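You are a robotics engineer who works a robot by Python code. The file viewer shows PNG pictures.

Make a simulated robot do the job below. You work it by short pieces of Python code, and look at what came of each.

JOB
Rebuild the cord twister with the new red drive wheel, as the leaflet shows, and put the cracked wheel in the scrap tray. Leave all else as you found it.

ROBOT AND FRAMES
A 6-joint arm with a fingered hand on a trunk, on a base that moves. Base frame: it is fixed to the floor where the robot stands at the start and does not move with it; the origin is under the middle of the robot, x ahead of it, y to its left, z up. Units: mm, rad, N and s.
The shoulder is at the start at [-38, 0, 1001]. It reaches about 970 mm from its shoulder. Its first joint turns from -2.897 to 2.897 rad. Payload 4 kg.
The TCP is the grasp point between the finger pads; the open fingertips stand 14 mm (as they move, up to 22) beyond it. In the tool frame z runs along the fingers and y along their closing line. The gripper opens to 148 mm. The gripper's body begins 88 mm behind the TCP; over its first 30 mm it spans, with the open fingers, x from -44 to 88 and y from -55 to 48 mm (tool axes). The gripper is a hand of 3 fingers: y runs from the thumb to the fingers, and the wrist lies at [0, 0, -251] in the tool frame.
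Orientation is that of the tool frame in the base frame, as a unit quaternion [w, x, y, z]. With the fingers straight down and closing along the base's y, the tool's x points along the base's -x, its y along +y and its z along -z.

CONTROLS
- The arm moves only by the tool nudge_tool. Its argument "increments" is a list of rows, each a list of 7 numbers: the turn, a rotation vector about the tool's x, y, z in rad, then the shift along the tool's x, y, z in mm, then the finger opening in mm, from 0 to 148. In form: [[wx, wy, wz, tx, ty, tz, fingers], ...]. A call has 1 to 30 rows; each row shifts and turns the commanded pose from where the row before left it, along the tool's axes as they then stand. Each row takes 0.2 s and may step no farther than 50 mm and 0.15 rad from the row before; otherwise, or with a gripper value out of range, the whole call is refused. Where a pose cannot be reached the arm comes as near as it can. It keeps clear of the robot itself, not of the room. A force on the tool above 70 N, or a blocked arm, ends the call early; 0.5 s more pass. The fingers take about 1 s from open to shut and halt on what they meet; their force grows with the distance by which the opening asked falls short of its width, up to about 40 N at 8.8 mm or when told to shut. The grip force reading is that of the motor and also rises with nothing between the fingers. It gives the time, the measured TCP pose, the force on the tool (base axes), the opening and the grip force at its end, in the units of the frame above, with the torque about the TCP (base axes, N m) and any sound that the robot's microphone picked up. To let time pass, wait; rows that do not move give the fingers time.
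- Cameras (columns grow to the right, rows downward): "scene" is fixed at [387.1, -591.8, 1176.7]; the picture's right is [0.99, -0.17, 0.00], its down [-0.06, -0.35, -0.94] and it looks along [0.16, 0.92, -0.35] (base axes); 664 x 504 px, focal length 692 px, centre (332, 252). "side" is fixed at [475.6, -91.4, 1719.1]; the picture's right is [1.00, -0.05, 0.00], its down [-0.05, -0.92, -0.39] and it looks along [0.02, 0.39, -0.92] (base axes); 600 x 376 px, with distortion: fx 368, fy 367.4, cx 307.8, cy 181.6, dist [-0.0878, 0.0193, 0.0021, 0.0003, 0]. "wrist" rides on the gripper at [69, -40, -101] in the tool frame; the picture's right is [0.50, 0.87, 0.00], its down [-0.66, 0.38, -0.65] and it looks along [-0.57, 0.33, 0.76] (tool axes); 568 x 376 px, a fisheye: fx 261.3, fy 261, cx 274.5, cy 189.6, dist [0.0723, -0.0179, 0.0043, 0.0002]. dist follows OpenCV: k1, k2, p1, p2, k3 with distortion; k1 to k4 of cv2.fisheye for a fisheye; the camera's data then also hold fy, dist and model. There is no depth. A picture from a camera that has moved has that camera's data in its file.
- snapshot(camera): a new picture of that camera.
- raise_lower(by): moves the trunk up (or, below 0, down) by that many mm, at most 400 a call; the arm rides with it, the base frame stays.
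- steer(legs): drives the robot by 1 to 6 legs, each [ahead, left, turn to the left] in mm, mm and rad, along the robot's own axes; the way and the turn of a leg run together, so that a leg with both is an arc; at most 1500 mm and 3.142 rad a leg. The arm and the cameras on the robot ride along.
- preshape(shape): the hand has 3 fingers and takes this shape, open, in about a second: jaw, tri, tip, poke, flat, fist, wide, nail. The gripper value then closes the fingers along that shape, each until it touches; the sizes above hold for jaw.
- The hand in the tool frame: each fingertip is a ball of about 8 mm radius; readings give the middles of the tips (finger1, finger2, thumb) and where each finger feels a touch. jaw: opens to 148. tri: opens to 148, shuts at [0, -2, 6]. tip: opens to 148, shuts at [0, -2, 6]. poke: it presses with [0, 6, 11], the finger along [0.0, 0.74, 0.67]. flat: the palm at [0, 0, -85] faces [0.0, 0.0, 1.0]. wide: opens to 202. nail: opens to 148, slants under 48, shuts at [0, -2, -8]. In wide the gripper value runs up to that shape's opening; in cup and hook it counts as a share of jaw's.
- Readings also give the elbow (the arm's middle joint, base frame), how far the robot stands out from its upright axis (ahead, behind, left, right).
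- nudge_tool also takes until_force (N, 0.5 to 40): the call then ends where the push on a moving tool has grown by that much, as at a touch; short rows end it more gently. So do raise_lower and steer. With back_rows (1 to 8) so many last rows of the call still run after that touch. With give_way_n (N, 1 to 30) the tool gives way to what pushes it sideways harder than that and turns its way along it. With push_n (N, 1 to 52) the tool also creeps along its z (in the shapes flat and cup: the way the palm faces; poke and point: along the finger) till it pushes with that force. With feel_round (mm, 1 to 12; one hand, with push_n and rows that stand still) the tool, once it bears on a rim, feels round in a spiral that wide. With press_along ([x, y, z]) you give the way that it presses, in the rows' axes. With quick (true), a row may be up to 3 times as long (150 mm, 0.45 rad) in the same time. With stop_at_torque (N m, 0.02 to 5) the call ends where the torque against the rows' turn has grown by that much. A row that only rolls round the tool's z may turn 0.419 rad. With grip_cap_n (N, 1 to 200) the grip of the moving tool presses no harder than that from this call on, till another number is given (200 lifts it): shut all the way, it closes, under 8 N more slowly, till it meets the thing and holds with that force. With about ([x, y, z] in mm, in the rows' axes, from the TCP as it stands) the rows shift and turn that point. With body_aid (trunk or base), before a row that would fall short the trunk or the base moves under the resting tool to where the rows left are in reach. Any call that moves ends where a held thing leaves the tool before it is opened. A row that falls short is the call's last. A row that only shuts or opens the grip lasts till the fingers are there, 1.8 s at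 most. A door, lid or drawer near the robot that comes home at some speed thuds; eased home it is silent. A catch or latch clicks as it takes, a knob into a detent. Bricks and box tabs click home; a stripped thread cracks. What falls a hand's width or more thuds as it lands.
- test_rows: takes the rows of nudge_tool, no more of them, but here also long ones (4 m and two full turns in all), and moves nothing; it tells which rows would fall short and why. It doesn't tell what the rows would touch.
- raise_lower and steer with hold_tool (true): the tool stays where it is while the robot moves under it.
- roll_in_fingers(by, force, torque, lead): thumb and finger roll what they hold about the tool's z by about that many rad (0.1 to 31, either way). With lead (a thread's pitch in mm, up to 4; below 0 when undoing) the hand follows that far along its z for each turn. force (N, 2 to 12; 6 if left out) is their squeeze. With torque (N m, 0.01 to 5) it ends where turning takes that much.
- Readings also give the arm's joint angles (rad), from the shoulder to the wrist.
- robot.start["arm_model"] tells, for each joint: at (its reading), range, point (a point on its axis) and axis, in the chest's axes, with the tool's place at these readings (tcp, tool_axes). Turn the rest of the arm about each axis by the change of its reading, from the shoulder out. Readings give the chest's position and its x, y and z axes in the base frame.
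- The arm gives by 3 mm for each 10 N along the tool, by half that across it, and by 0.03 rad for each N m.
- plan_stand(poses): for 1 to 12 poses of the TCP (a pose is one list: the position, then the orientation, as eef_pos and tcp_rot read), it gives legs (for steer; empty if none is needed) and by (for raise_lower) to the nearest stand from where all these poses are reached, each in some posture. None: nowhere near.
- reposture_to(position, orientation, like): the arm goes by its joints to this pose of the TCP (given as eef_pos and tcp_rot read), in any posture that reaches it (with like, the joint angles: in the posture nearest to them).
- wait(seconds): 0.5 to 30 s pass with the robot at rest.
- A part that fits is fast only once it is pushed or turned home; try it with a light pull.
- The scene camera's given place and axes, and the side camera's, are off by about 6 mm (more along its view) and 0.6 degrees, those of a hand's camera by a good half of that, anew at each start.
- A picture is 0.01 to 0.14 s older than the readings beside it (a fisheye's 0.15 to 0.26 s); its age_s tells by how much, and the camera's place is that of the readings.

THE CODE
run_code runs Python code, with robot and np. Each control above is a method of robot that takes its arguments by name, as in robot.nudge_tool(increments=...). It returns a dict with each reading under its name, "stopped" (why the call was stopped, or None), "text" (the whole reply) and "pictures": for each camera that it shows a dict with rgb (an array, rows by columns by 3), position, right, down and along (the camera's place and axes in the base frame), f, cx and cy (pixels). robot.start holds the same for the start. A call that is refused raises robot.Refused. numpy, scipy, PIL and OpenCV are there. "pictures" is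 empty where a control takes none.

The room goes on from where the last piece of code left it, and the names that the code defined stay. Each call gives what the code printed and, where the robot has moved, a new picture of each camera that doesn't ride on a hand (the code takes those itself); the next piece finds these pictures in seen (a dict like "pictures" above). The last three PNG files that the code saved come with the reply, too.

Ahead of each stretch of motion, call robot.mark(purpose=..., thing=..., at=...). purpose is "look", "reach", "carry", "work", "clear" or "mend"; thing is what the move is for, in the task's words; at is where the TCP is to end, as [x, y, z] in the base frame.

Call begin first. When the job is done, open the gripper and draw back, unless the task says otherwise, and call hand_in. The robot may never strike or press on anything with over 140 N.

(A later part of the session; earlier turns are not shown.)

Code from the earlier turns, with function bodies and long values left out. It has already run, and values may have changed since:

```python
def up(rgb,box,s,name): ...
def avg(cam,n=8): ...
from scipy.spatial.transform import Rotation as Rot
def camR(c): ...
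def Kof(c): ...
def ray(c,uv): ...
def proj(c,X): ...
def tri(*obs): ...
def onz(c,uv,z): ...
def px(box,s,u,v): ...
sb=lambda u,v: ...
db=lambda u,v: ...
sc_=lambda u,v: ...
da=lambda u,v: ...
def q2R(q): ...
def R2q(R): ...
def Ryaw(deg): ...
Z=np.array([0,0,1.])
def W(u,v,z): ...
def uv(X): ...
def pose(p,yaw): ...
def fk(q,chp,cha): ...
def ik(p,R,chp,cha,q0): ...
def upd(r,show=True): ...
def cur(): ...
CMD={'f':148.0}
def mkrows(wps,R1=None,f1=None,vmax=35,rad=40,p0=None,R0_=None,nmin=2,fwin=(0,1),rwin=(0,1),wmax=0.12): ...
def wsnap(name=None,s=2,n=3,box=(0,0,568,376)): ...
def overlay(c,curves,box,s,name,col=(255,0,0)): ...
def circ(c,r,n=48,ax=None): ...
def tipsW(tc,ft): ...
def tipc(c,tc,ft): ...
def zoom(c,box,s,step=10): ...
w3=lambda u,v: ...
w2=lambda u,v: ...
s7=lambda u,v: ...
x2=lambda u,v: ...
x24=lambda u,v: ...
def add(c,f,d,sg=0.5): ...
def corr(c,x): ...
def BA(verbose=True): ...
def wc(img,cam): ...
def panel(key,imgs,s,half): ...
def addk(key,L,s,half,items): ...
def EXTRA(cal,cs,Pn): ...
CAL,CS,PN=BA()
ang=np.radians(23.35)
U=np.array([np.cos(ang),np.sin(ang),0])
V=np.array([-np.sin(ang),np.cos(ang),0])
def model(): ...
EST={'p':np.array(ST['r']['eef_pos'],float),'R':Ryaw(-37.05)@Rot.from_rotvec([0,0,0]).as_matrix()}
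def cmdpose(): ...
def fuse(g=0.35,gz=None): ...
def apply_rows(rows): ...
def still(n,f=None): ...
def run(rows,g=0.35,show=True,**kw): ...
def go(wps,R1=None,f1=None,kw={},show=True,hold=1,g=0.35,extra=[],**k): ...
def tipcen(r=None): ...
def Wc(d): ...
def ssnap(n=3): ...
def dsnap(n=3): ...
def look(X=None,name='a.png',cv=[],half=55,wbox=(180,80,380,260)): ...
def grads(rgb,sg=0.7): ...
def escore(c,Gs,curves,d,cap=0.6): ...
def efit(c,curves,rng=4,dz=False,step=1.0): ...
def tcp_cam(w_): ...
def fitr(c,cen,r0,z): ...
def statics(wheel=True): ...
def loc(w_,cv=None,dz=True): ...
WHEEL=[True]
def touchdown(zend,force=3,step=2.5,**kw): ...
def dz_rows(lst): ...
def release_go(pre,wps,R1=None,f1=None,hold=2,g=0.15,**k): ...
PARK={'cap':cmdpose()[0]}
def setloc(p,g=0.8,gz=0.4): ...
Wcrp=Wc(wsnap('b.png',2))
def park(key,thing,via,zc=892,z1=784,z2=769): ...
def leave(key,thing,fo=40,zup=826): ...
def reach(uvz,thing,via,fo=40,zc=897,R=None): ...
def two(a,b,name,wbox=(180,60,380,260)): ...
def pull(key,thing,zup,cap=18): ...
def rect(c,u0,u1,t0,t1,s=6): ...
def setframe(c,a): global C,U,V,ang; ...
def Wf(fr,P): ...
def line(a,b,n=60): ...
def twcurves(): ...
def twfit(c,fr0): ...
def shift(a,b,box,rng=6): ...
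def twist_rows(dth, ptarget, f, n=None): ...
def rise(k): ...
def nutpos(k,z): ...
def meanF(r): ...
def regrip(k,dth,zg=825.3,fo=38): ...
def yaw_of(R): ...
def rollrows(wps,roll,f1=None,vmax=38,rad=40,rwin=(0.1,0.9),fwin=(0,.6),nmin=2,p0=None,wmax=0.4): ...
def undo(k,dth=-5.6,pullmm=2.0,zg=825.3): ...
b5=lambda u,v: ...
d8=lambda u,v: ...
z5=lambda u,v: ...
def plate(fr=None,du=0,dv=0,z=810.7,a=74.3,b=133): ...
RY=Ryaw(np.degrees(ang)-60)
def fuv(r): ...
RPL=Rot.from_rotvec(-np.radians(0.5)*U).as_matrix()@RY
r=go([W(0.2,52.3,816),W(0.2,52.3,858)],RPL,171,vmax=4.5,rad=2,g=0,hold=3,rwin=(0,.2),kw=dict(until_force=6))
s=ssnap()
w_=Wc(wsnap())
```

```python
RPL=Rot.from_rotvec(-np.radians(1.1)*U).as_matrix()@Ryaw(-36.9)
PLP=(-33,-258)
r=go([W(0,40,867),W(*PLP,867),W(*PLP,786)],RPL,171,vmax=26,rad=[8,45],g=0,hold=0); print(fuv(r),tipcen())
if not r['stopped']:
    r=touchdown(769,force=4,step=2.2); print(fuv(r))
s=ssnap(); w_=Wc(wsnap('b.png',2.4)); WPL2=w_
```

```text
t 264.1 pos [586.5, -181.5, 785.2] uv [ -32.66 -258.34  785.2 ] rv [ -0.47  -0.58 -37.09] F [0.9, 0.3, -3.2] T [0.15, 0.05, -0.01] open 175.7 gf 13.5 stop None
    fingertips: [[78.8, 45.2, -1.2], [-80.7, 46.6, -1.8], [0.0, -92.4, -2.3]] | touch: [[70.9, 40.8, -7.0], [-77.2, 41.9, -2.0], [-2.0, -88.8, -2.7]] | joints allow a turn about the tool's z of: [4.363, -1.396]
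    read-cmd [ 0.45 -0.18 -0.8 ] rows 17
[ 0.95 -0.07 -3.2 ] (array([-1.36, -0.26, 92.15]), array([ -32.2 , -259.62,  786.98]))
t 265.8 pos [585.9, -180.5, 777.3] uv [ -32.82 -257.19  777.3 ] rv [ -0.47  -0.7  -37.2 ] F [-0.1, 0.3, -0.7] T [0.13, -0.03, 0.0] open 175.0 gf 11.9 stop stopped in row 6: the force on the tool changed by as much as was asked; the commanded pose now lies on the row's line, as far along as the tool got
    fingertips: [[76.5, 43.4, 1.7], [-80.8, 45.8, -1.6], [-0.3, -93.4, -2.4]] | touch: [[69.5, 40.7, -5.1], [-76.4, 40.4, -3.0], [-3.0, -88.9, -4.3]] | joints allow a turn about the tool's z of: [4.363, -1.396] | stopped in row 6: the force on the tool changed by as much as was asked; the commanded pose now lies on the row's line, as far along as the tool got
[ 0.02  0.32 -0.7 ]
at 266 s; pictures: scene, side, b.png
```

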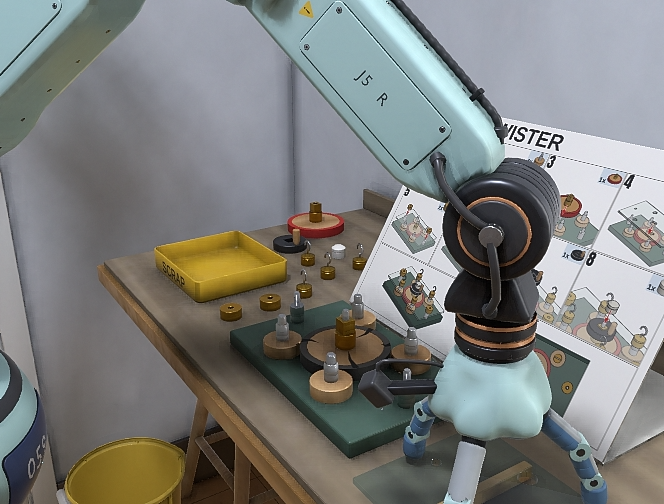

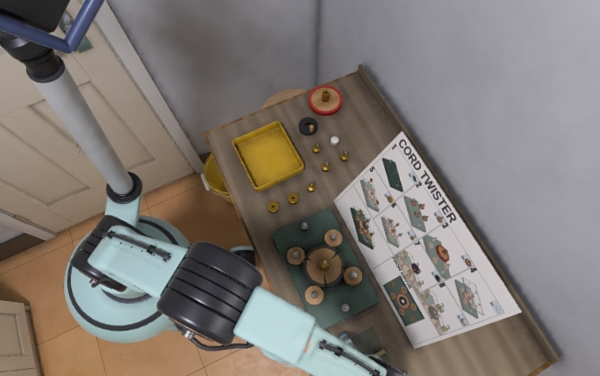

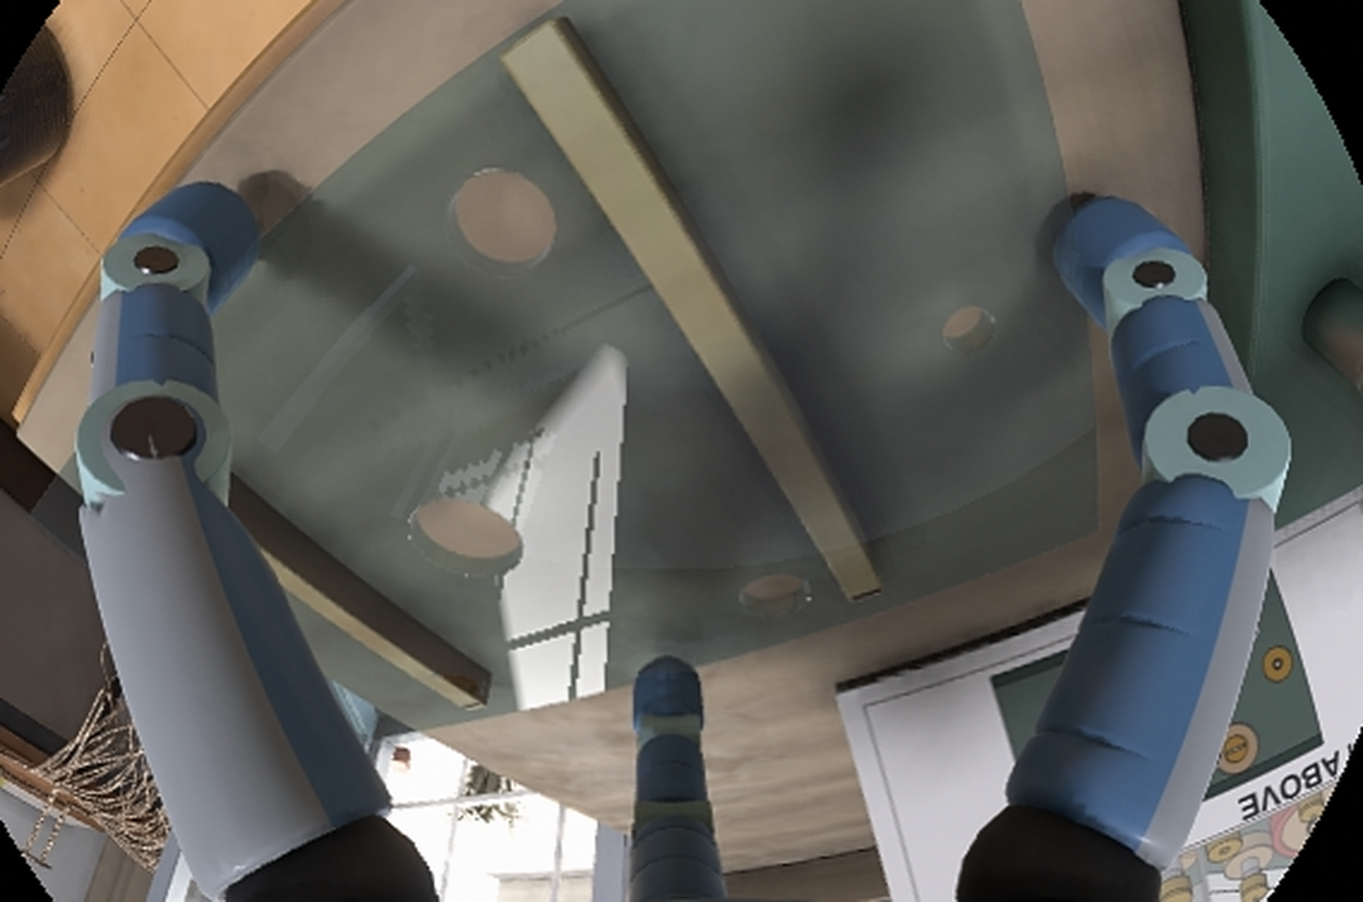

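```python
PARK['plate']=cmdpose()[0]
robot.mark(purpose='clear',thing='clear plate',at=W(*PLP,815).tolist())
rows=dz_rows([(-1,178),(0,186),(0,192)]); p_,R_=cmdpose(); CMD['f']=192.
r2,f=mkrows([W(*PLP,815)],RY,192,p0=p_-Z,R0_=R_,vmax=18)
run(rows+r2+still(1),g=0)
WPL3=Wc(wsnap('b.png',2.4)); SPL3=ssnap()
robot.mark(purpose='reach',thing='cracked wheel',at=W(0,0,815.5).tolist())
go([W(-30,-245,885),W(0,0,885),W(0,0,816)],RY,40,vmax=36,rad=[40,25],g=0,hold=2,fwin=(.1,.65))
s,w_=look(W(0,0,815),half=60,wbox=(160,40,400,260),cv=[circ(W(0,0,799.5),44,100),circ(W(0,0,815),11)]); p=loc(w_)
```

```text
t 268.4 pos [586.6, -180.0, 813.1] uv [ -31.99 -257.    813.1 ] rv [  0.     0.12 -37.2 ] F [0.2, -1.2, 0.5] T [0.0, 0.01, -0.01] open 190.9 gf 0.1 stop None
    fingertips: [[90.3, 51.9, -7.8], [-90.1, 52.4, -7.7], [0.7, -104.1, -9.6]] | joints allow a turn about the tool's z of: [4.363, -1.396]
    read-cmd [ 0.55  1.32 -1.9 ] rows 8
t 271.7 pos [514.0, 68.3, 817.0] uv [ -3.05   0.08 817.  ] rv [  0.12   0.23 -37.2 ] F [-0.2, -0.3, -0.6] T [-0.02, -0.01, 0.01] open 39.1 gf 0.0 stop None
    mean force: [-0.03, -0.01, 0.2] | fingertips: [[23.1, 13.7, 5.3], [-23.2, 14.3, 5.7], [-0.3, -28.7, 5.9]] | joints allow a turn about the tool's z of: [3.84, -1.92]
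    read-cmd [-2.84 -1.11  1.  ] rows 14
   loc [ -2.22  -0.11 817.14] score 0.66 read [ -3.05   0.08 817.  ] cam [ -2.8   -0.58 816.92] cmd [ -0.  -0. 816.]
at 272 s; pictures: scene, side, b.png, a.png
```

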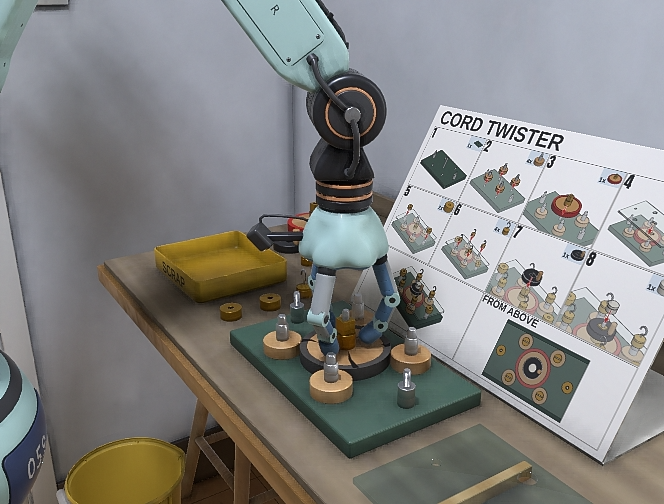

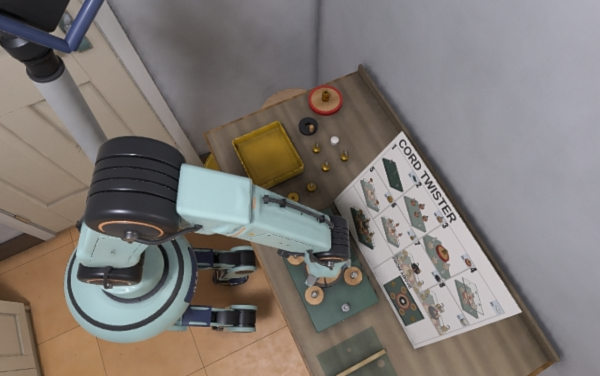

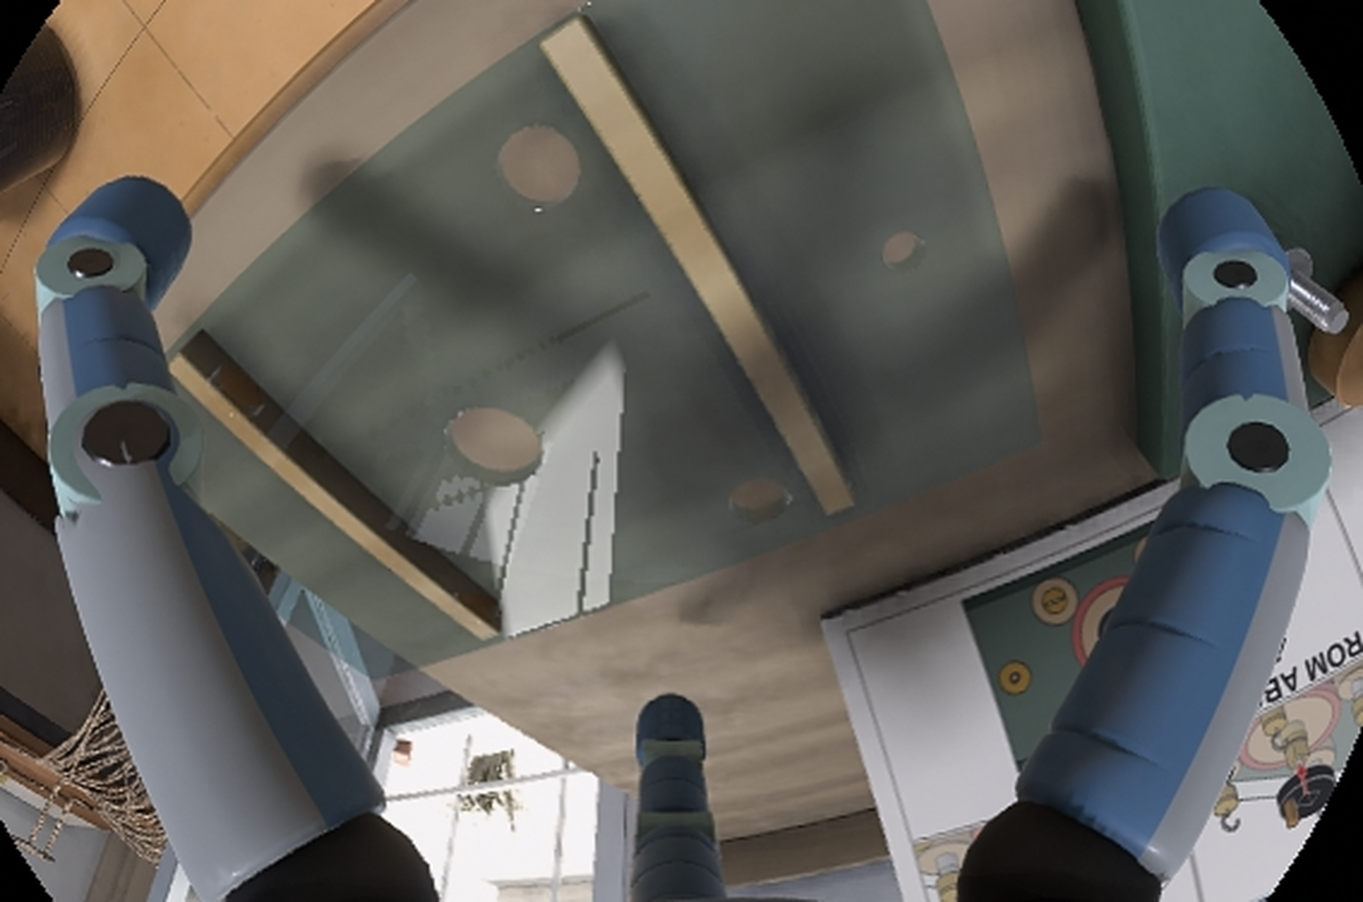

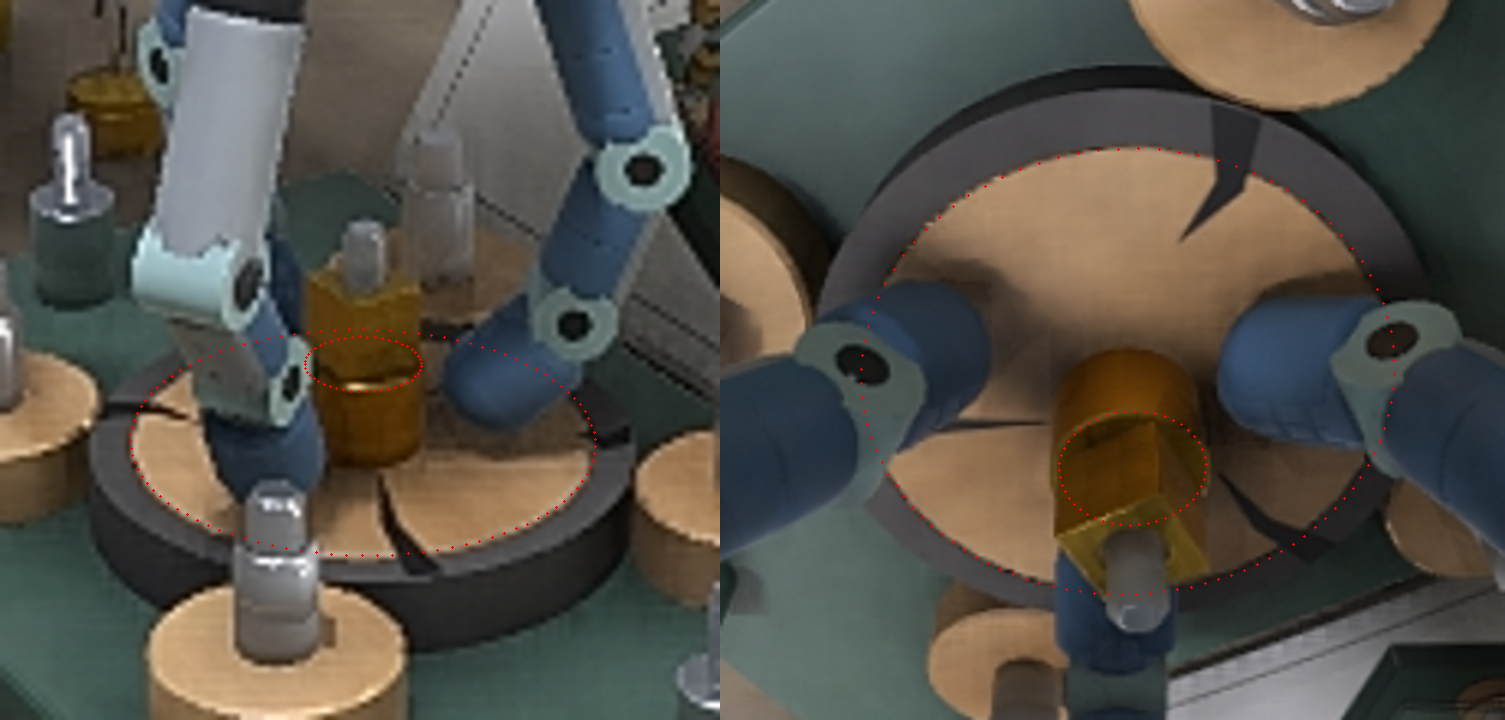

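```python
setloc(p,0.9,0.7)
r=go([W(0,0,815.5)],None,34,hold=0,extra=still(4,0),g=0,kw=dict(grip_cap_n=18)); print(fuv(r),tipcen())
WWH0=Wc(wsnap()); p=loc(WWH0); WHP0=cmdpose()[0]
f_=fuv(r); du,dv=np.clip(f_[:2]*0.3,-1,1)
robot.mark(purpose='carry',thing='cracked wheel',at=W(3,350,799).tolist())
r=go([W(du,dv,840)],None,0,vmax=5,g=0,hold=1,kw=dict(until_force=7)); print(fuv(r))
s,w_=look(W(0,0,815),half=85,wbox=(120,20,440,300))
```

```text
t 273.9 pos [516.6, 70.5, 815.8] uv [  0.2   1.1 815.8] rv [  0.12   0.23 -37.2 ] F [-0.6, -0.2, 0.7] T [-0.03, 0.03, 0.02] open 19.2 gf 13.2 stop None
    mean force: [-0.26, -0.17, -0.02] | fingertips: [[14.2, 8.0, 5.9], [-15.2, 8.3, 6.3], [0.0, -16.8, 5.2]] | touch: [[10.6, 6.7, 5.8], [-9.9, 5.9, 6.0], [0.0, -12.6, 6.6]] | joints allow a turn about the tool's z of: [3.84, -2.094]
    read-cmd [-0.24  1.09  0.3 ] rows 6
[-0.31 -0.06 -0.02] (array([-0.58, -0.  , 16.81]), array([  0.48,   0.62, 810.  ]))
   loc [  1.03   0.1  814.6 ] score 0.64 read [  0.2   1.1 815.8] cam [ -1.22  -0.32 814.53] cmd [  0.    0.  815.5]
t 275.7 pos [519.0, 69.9, 838.7] uv [  2.18  -0.38 838.7 ] rv [  0.     0.35 -37.09] F [-3.3, -1.0, -3.3] T [0.0, 0.05, -0.02] open 19.7 gf 17.4 stop None
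    fingertips: [[15.7, 7.7, 6.1], [-14.4, 7.9, 5.8], [0.0, -16.8, 5.2]] | touch: [[9.9, 5.1, 5.8], [-10.2, 6.0, 4.9], [-0.6, -13.3, 6.2]] | joints allow a turn about the tool's z of: [3.84, -2.094]
    read-cmd [ 2.23  0.54 -1.3 ] rows 8
[-3.43  0.35 -3.3 ]
at 276 s; pictures: scene, side, a.png
```

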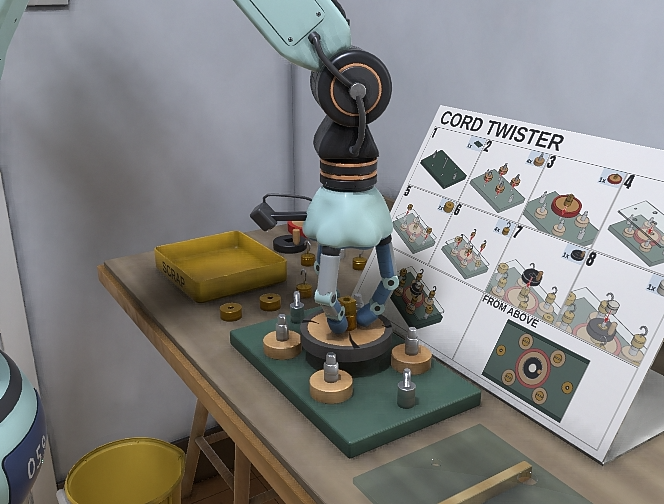

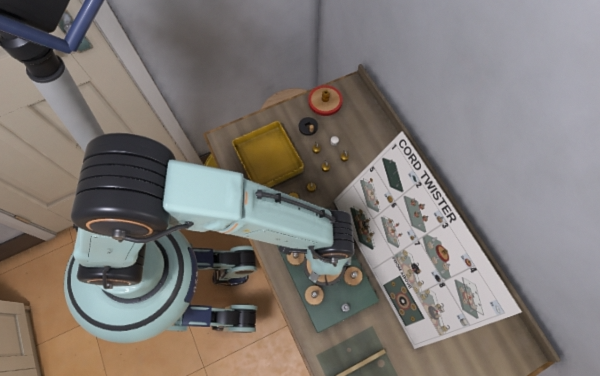

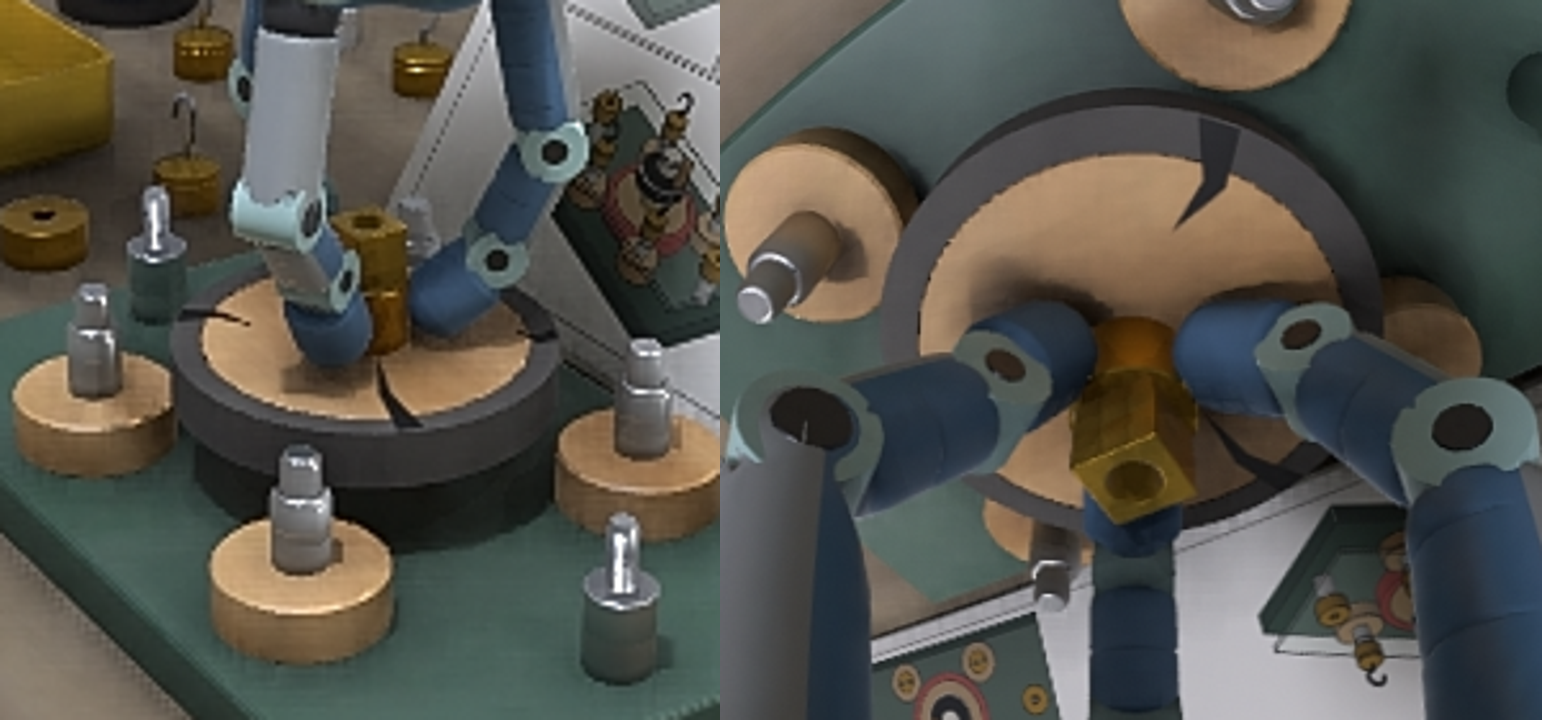

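```python
r=go([W(-1.2,0,846),W(-1.2,0,884)],None,0,vmax=7,rad=2,g=0,hold=0,kw=dict(until_force=7)); print(fuv(r))
WWH1=Wc(wsnap()); SWH1=ssnap()
TR=np.mean([uv(PN[k]) for k in('trFL','trFR','trNL','trNR')],0); print('tray',TR)
if not r['stopped']:
    r=go([W(-1,0,893),W(TR[0],TR[1],893),W(TR[0],TR[1],810)],None,0,vmax=38,rad=[8,45],g=0,hold=0)
    r=touchdown(791,force=3.5)
s,w_=look(W(TR[0],TR[1],800),half=75,wbox=(60,0,500,330))
overlay(SWH1,[],(260,200,440,420),4,'b.png')
```

```text
t 278.1 pos [517.9, 71.3, 885.6] uv [  1.7    1.34 885.6 ] rv [  0.     0.23 -37.09] F [0.5, -0.3, -0.8] T [-0.02, -0.02, 0.03] open 19.4 gf 18.2 stop None
    fingertips: [[13.8, 8.4, 6.5], [-15.2, 7.8, 6.5], [-0.4, -17.0, 4.5]] | touch: [[10.5, 6.6, 6.1], [-9.7, 5.7, 5.3], [0.1, -12.0, 5.7]] | joints allow a turn about the tool's z of: [3.84, -1.92]
    read-cmd [2.16 2.36 1.6 ] rows 8
[ 0.35 -0.47 -0.8 ]
tray [ -1.92 345.26 796.07]
t 281.1 pos [383.7, 388.0, 809.9] uv [  0.24 345.29 809.9 ] rv [ -0.12   0.23 -37.09] F [0.4, -0.4, -1.4] T [0.03, -0.02, -0.01] open 19.0 gf 18.1 stop None
    fingertips: [[13.8, 8.4, 6.5], [-15.2, 7.8, 6.5], [-0.4, -17.0, 4.5]] | touch: [[8.6, 6.3, 6.4], [-10.9, 5.9, 6.3], [-0.9, -12.1, 5.0]] | joints allow a turn about the tool's z of: [2.793, -3.142]
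    read-cmd [ 1.97  0.87 -0.1 ] rows 13
t 283.0 pos [383.0, 387.1, 798.6] uv [ -0.76 344.73 798.6 ] rv [ -0.12   0.12 -37.09] F [-0.2, -0.6, -0.2] T [-0.01, -0.01, -0.02] open 19.5 gf 18.1 stop stopped in row 7: the force on the tool changed by as much as was asked; the commanded pose now lies on the row's line, as far along as the tool got
    fingertips: [[13.8, 8.2, 4.9], [-15.2, 7.8, 6.5], [-0.4, -17.0, 4.5]] | touch: [[9.6, 5.0, 5.8], [-9.0, 6.6, 6.0], [0.5, -11.2, 4.7]] | joints allow a turn about the tool's z of: [2.793, -3.142] | stopped in row 7: the force on the tool changed by as much as was asked; the commanded pose now lies on the row's line, as far along as the tool got
at 283 s; pictures: scene, side, a.png, b.png
```

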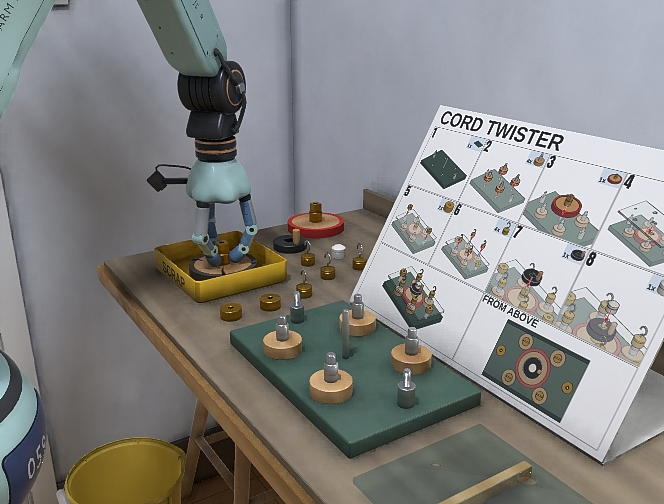

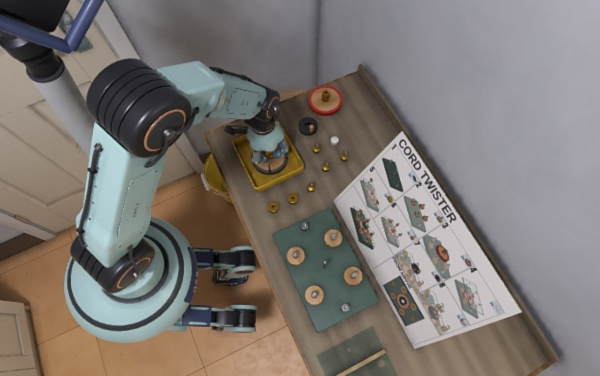

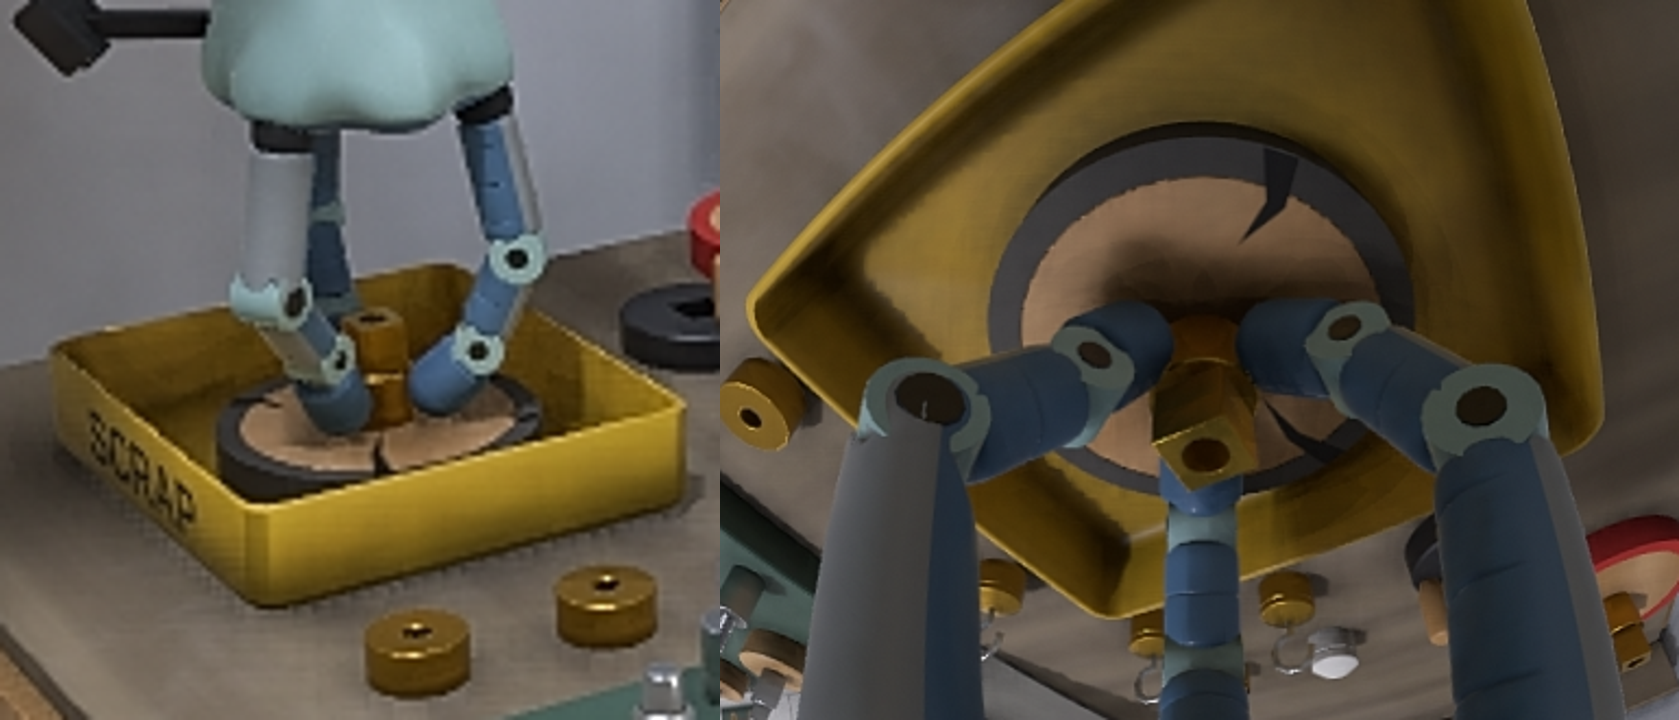

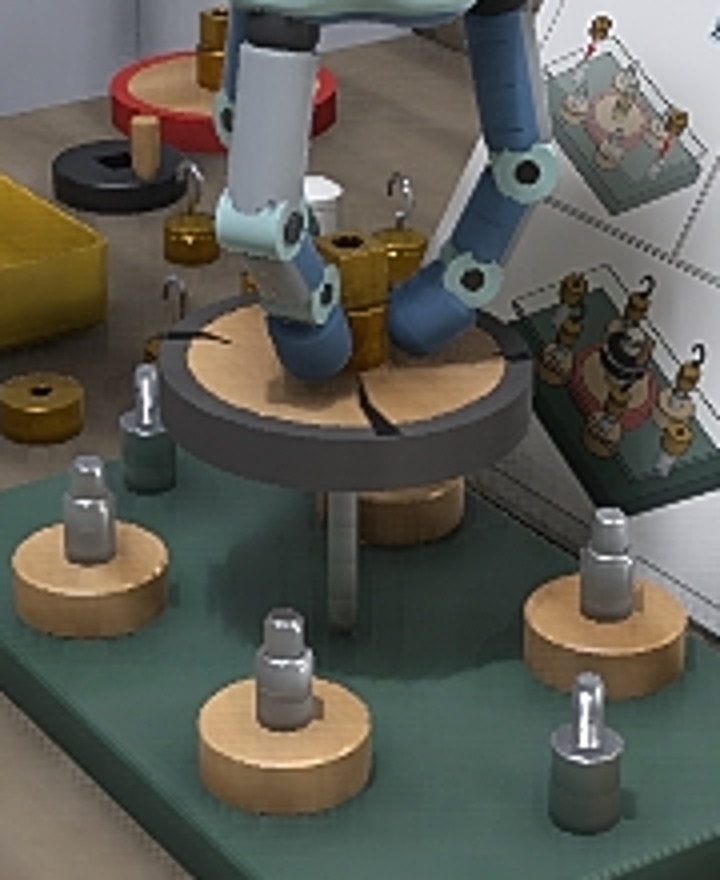

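```python
def square(c,side,th,n=15):
    k=[np.array(c)+side/np.sqrt(2)*np.array([np.cos(th+np.pi/4+i*np.pi/2),np.sin(th+np.pi/4+i*np.pi/2),0]) for i in range(5)]
    return [line(k[i],k[i+1],n)[1:-1] for i in range(4)]
RED=PN['red'].copy()
d,sc=efit(Wcrp,[circ([RED[0],RED[1],780],44,120),circ([RED[0],RED[1],780],52,120)],5); print(d,sc); RED[:2]+=d[:2]*0.6
robot.mark(purpose='clear',thing='cracked wheel',at=W(TR[0],TR[1],845).tolist())
release_go([(0.5,25),(0.7,36),(1,40)],[W(TR[0],TR[1],845)],None,40,hold=0,vmax=22,g=0)
robot.mark(purpose='reach',thing='red drive wheel',at=[RED[0],RED[1],796])
go([W(TR[0]+10,TR[1]+5,868),[RED[0],RED[1],868],[RED[0],RED[1],842]],RY,44,vmax=38,rad=[22,22],g=0,hold=2)
w_=Wc(wsnap()); d,sc=efit(w_,[circ([RED[0],RED[1],780],44,120),circ([RED[0],RED[1],780],52,120)],5,dz=True); print(d,sc,tcp_cam(w_)[0]-EST['p'])
cen=np.array([RED[0],RED[1],811])+d
Gs=grads(w_['rgb']); res=[]
for th in np.arange(-45,45,1.5):
    best=max((escore(w_,Gs,square(cen,15.5,ang+np.radians(th)),np.array([x,y,0]),cap=1.0),x,y) for x in np.arange(-1.5,1.6,.5) for y in np.arange(-1.5,1.6,.5)); res.append((best,th))
b,th=max(res); print(b,th)
overlay(w_,[circ(cen-31*Z,44,100)]+[k+[b[1],b[2],0] for k in square(cen,15.5,ang+np.radians(th),8)],(180,50,380,250),6,'a.png')
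```

```text
[-0.91  2.28  0.  ] 0.655925128335206
t 285.4 pos [383.6, 387.3, 845.6] uv [ -0.13 344.69 845.6 ] rv [  0.12   0.23 -37.09] F [-1.1, 0.1, 0.3] T [-0.02, -0.03, 0.05] open 40.1 gf 0.0 stop None
    fingertips: [[23.3, 14.0, 6.2], [-24.4, 13.8, 6.4], [-0.2, -27.9, 6.3]] | joints allow a turn about the tool's z of: [2.793, -2.967]
    read-cmd [1.87 0.17 0.6 ] rows 7
t 287.9 pos [558.6, 580.7, 843.3] uv [235.99 455.49 843.3 ] rv [ -0.12   0.23 -37.09] F [0.1, -0.4, 0.3] T [-0.02, -0.01, 0.01] open 43.4 gf 0.1 stop None
    mean force: [-0.14, 0.3, -0.38] | fingertips: [[26.1, 16.0, 6.1], [-26.2, 14.9, 5.3], [0.2, -29.6, 6.0]] | joints allow a turn about the tool's z of: [2.967, -2.967]
    read-cmd [1.85 2.46 1.3 ] rows 12
[-0.04  0.77 -1.95] 0.8030031455198682 [1.91 2.97 0.18]
(np.float64(0.7393884210168546), np.float64(1.5), np.float64(0.5)) 4.5
at 288 s; pictures: scene, side, a.png
```

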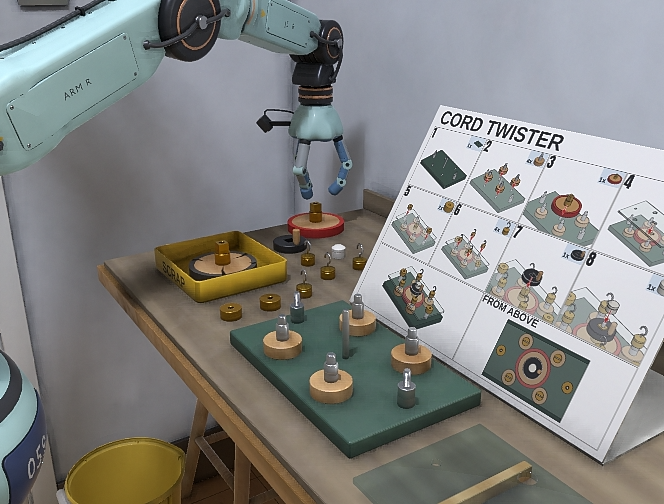

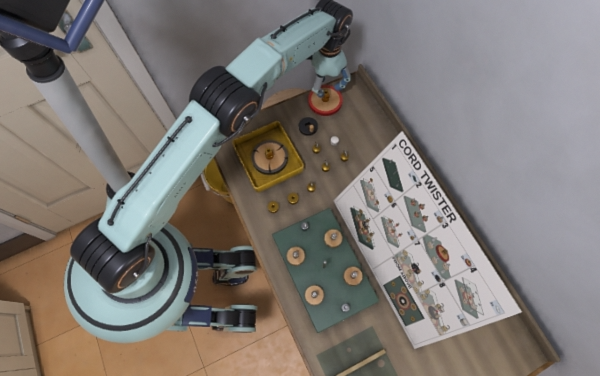

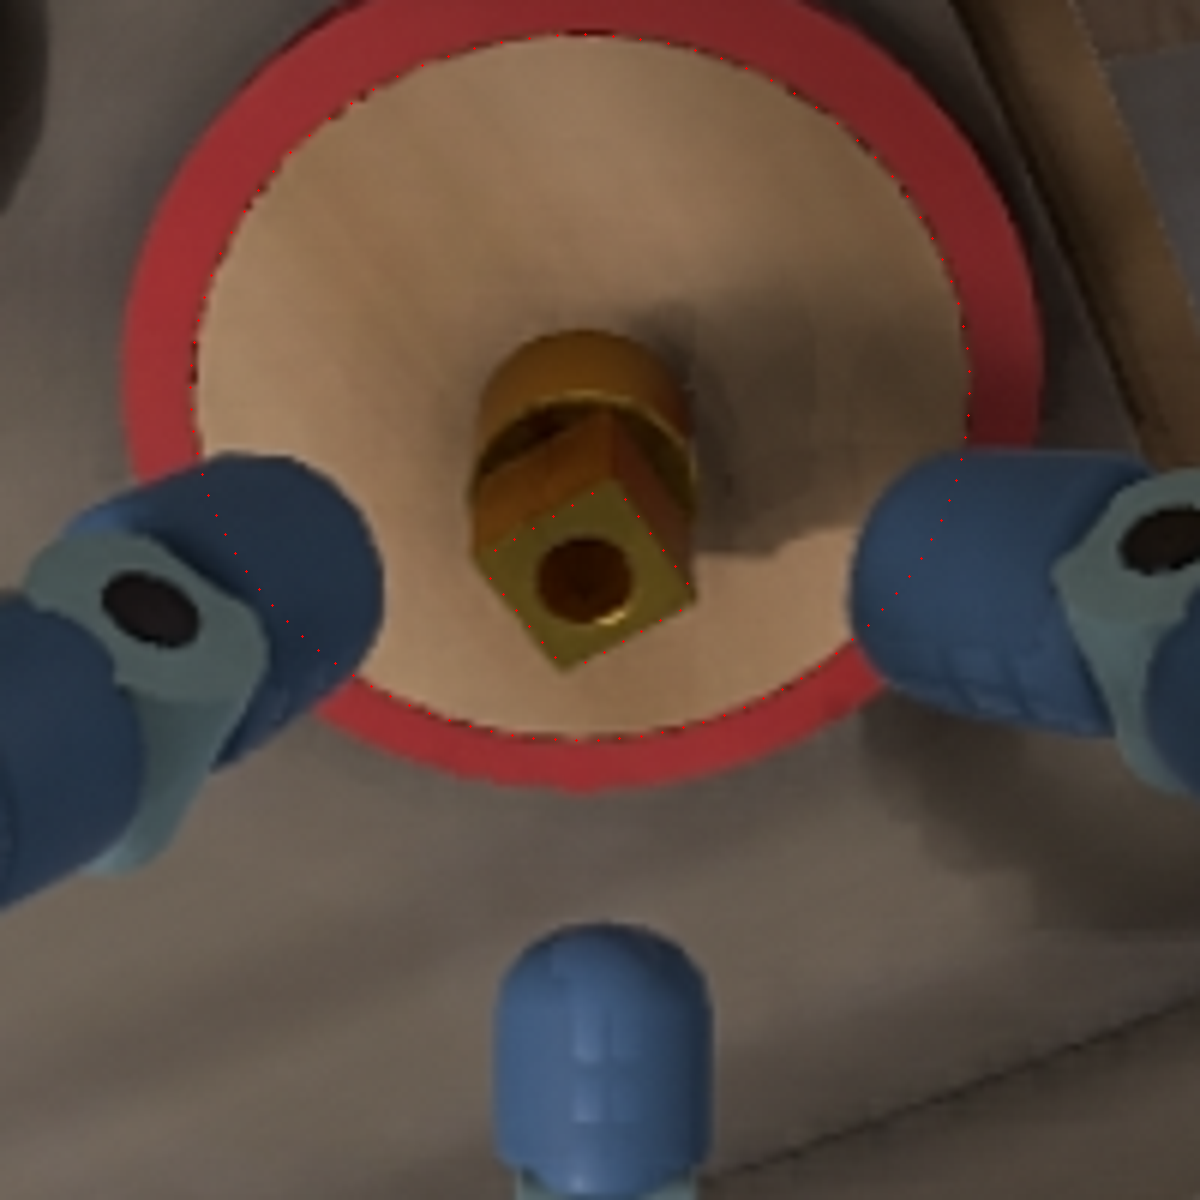

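```python
tgt=EST['p']+np.array([-1.2,-2.2,0]); tgt[2]=795.3
RR_=Ryaw(np.degrees(ang)-60+4.5)
go([[tgt[0],tgt[1],825],tgt],RR_,38,vmax=16,rad=8,g=0,hold=1)
w_=Wc(wsnap()); c0=tcp_cam(w_)[0]; d,sc=efit(w_,[circ([c0[0],c0[1],c0[2]-15.5],44,160)],4,dz=True); print('wheel rel',d,sc)
d0,sc=efit(WWH0,[circ(tcp_cam(WWH0)[0]-15.5*Z,44,160)],4,dz=True); print('old wheel rel',d0,sc)
two(WWH0,w_,'a.png',wbox=(170,40,390,260))
```

```text
t 289.4 pos [556.4, 576.0, 795.4] uv [232.15 452.   795.4 ] rv [ -0.12   0.35 -32.77] F [-0.4, 0.0, 0.3] T [0.0, -0.03, 0.01] open 38.5 gf 0.0 stop None
    fingertips: [[23.4, 12.4, 5.3], [-23.2, 12.7, 5.8], [0.3, -27.0, 6.1]] | joints allow a turn about the tool's z of: [2.967, -2.793]
    read-cmd [ 0.85 -0.04  0.1 ] rows 6
wheel rel [-0.6   1.96 -2.13] 0.8392302858021965
old wheel rel [-0.39 -0.59 -0.64] 0.7091070899538486
at 289 s; pictures: scene, side, a.png
```

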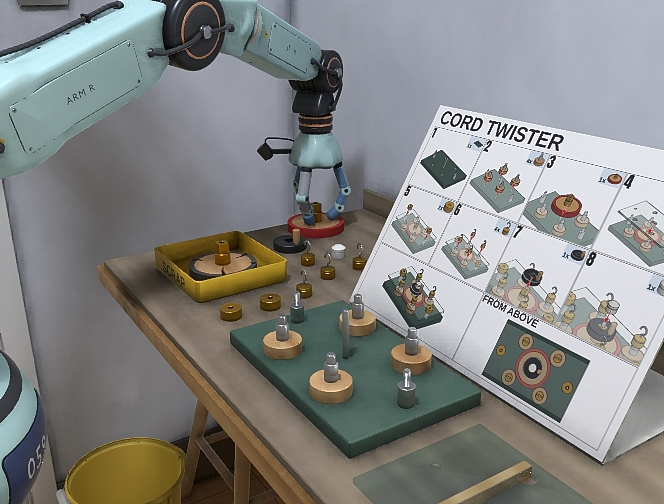

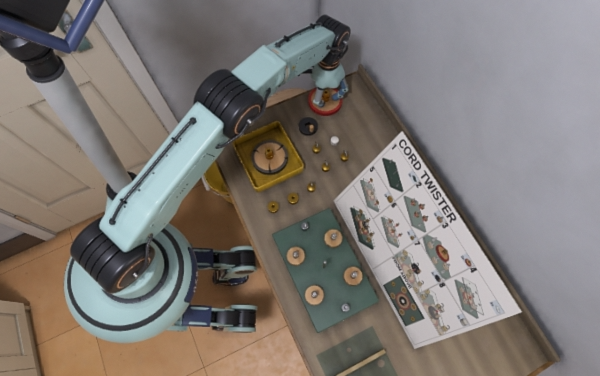

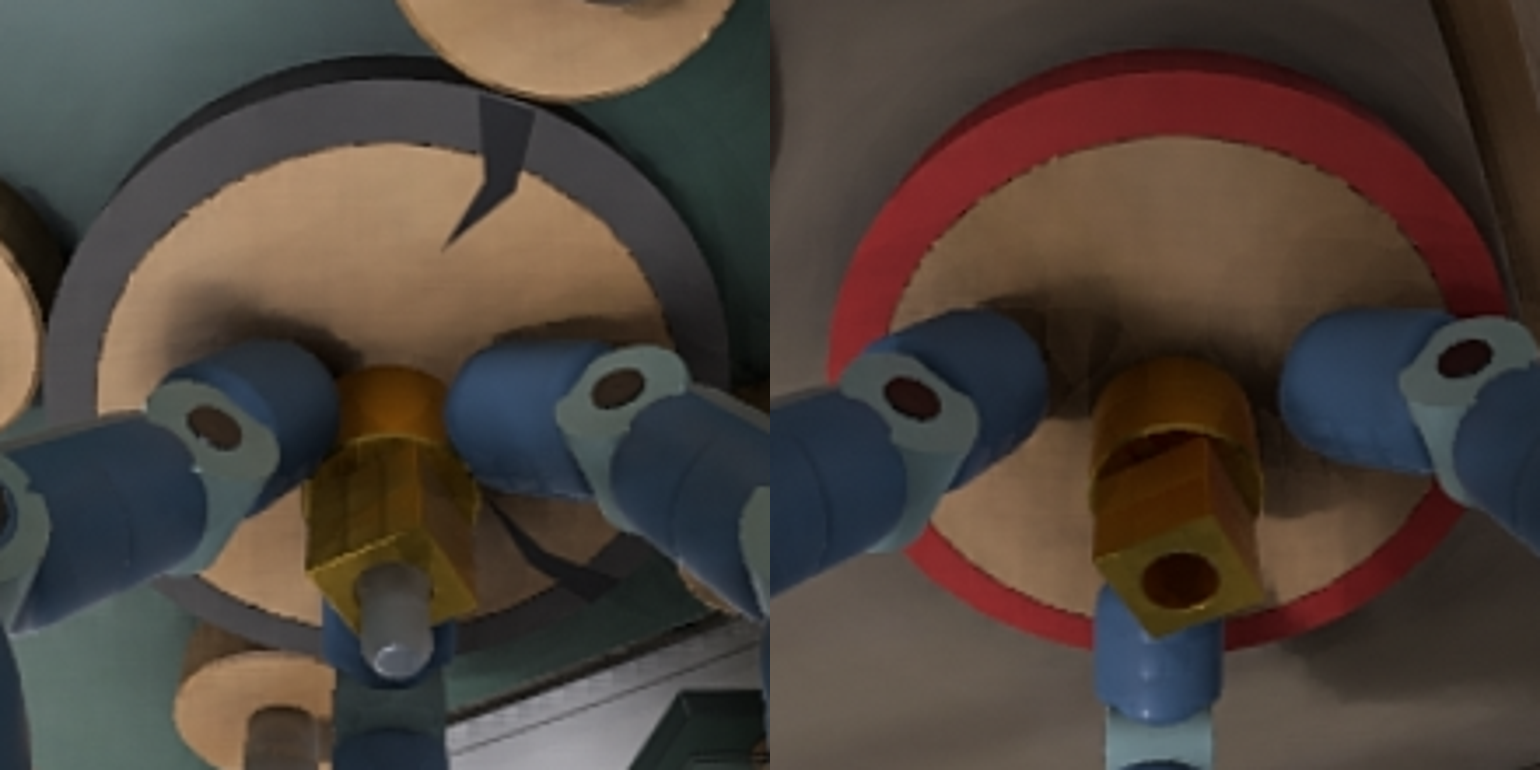

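```python
tgt=EST['p']+np.array([-0.3,2.1,-1.0])
r=go([tgt],None,33,hold=0,extra=still(4,0),g=0,kw=dict(grip_cap_n=18)); print(fuv(r),tipcen())
robot.mark(purpose='carry',thing='red drive wheel',at=W(0,0,815.5).tolist())
pr=uv(tgt)
r=go([W(pr[0],pr[1],885),W(50,210,897),W(0,0,897),W(0,0,884)],RY,0,vmax=36,rad=[45,80,12],g=0,hold=3,rwin=(.2,.8)); print(fuv(r),tipcen())
WHEEL[0]=False
s,w_=look(W(0,0,840),half=85,wbox=(100,0,460,300)); p=loc(w_)
```

```text
t 291.4 pos [554.6, 578.5, 795.1] uv [231.45 455.01 795.1 ] rv [ -0.12   0.35 -32.77] F [0.4, 1.1, -1.1] T [-0.02, -0.01, 0.02] open 20.9 gf 18.1 stop None
    mean force: [0.0, -0.13, -0.02] | fingertips: [[14.8, 8.1, 4.8], [-14.0, 8.2, 5.3], [-0.4, -17.4, 5.6]] | touch: [[11.6, 4.9, 4.7], [-9.5, 6.2, 4.6], [0.1, -12.8, 5.6]] | joints allow a turn about the tool's z of: [2.967, -2.793]
    read-cmd [-0.65  0.36  0.8 ] rows 6
[-0.05 -0.12 -0.02] (array([ 0.37, -0.58, 16.84]), array([230.73, 454.99, 789.87]))
t 295.9 pos [520.6, 67.6, 882.4] uv [  2.77  -3.12 882.4 ] rv [  0.12   0.   -37.09] F [-0.5, 0.5, -1.7] T [0.03, -0.02, -0.01] open 21.2 gf 17.5 stop None
    mean force: [0.06, -0.17, -2.15] | fingertips: [[14.8, 8.1, 4.8], [-14.0, 8.2, 5.3], [-0.4, -17.4, 5.6]] | touch: [[9.6, 5.1, 4.9], [-10.3, 6.1, 4.8], [0.0, -12.9, 4.8]] | joints allow a turn about the tool's z of: [3.84, -1.92]
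    read-cmd [ 3.76 -1.81 -1.6 ] rows 22
[-0.01 -0.18 -2.15] (array([ 0.37, -0.58, 16.84]), array([  2.09,  -3.08, 877.17]))
   loc [  3.71  -1.25 881.07] score 0.59 read [  2.77  -3.12 882.4 ] cam [  3.07  -2.34 881.1 ] cmd [  0.   0. 884.]
at 296 s; pictures: scene, side, a.png
```

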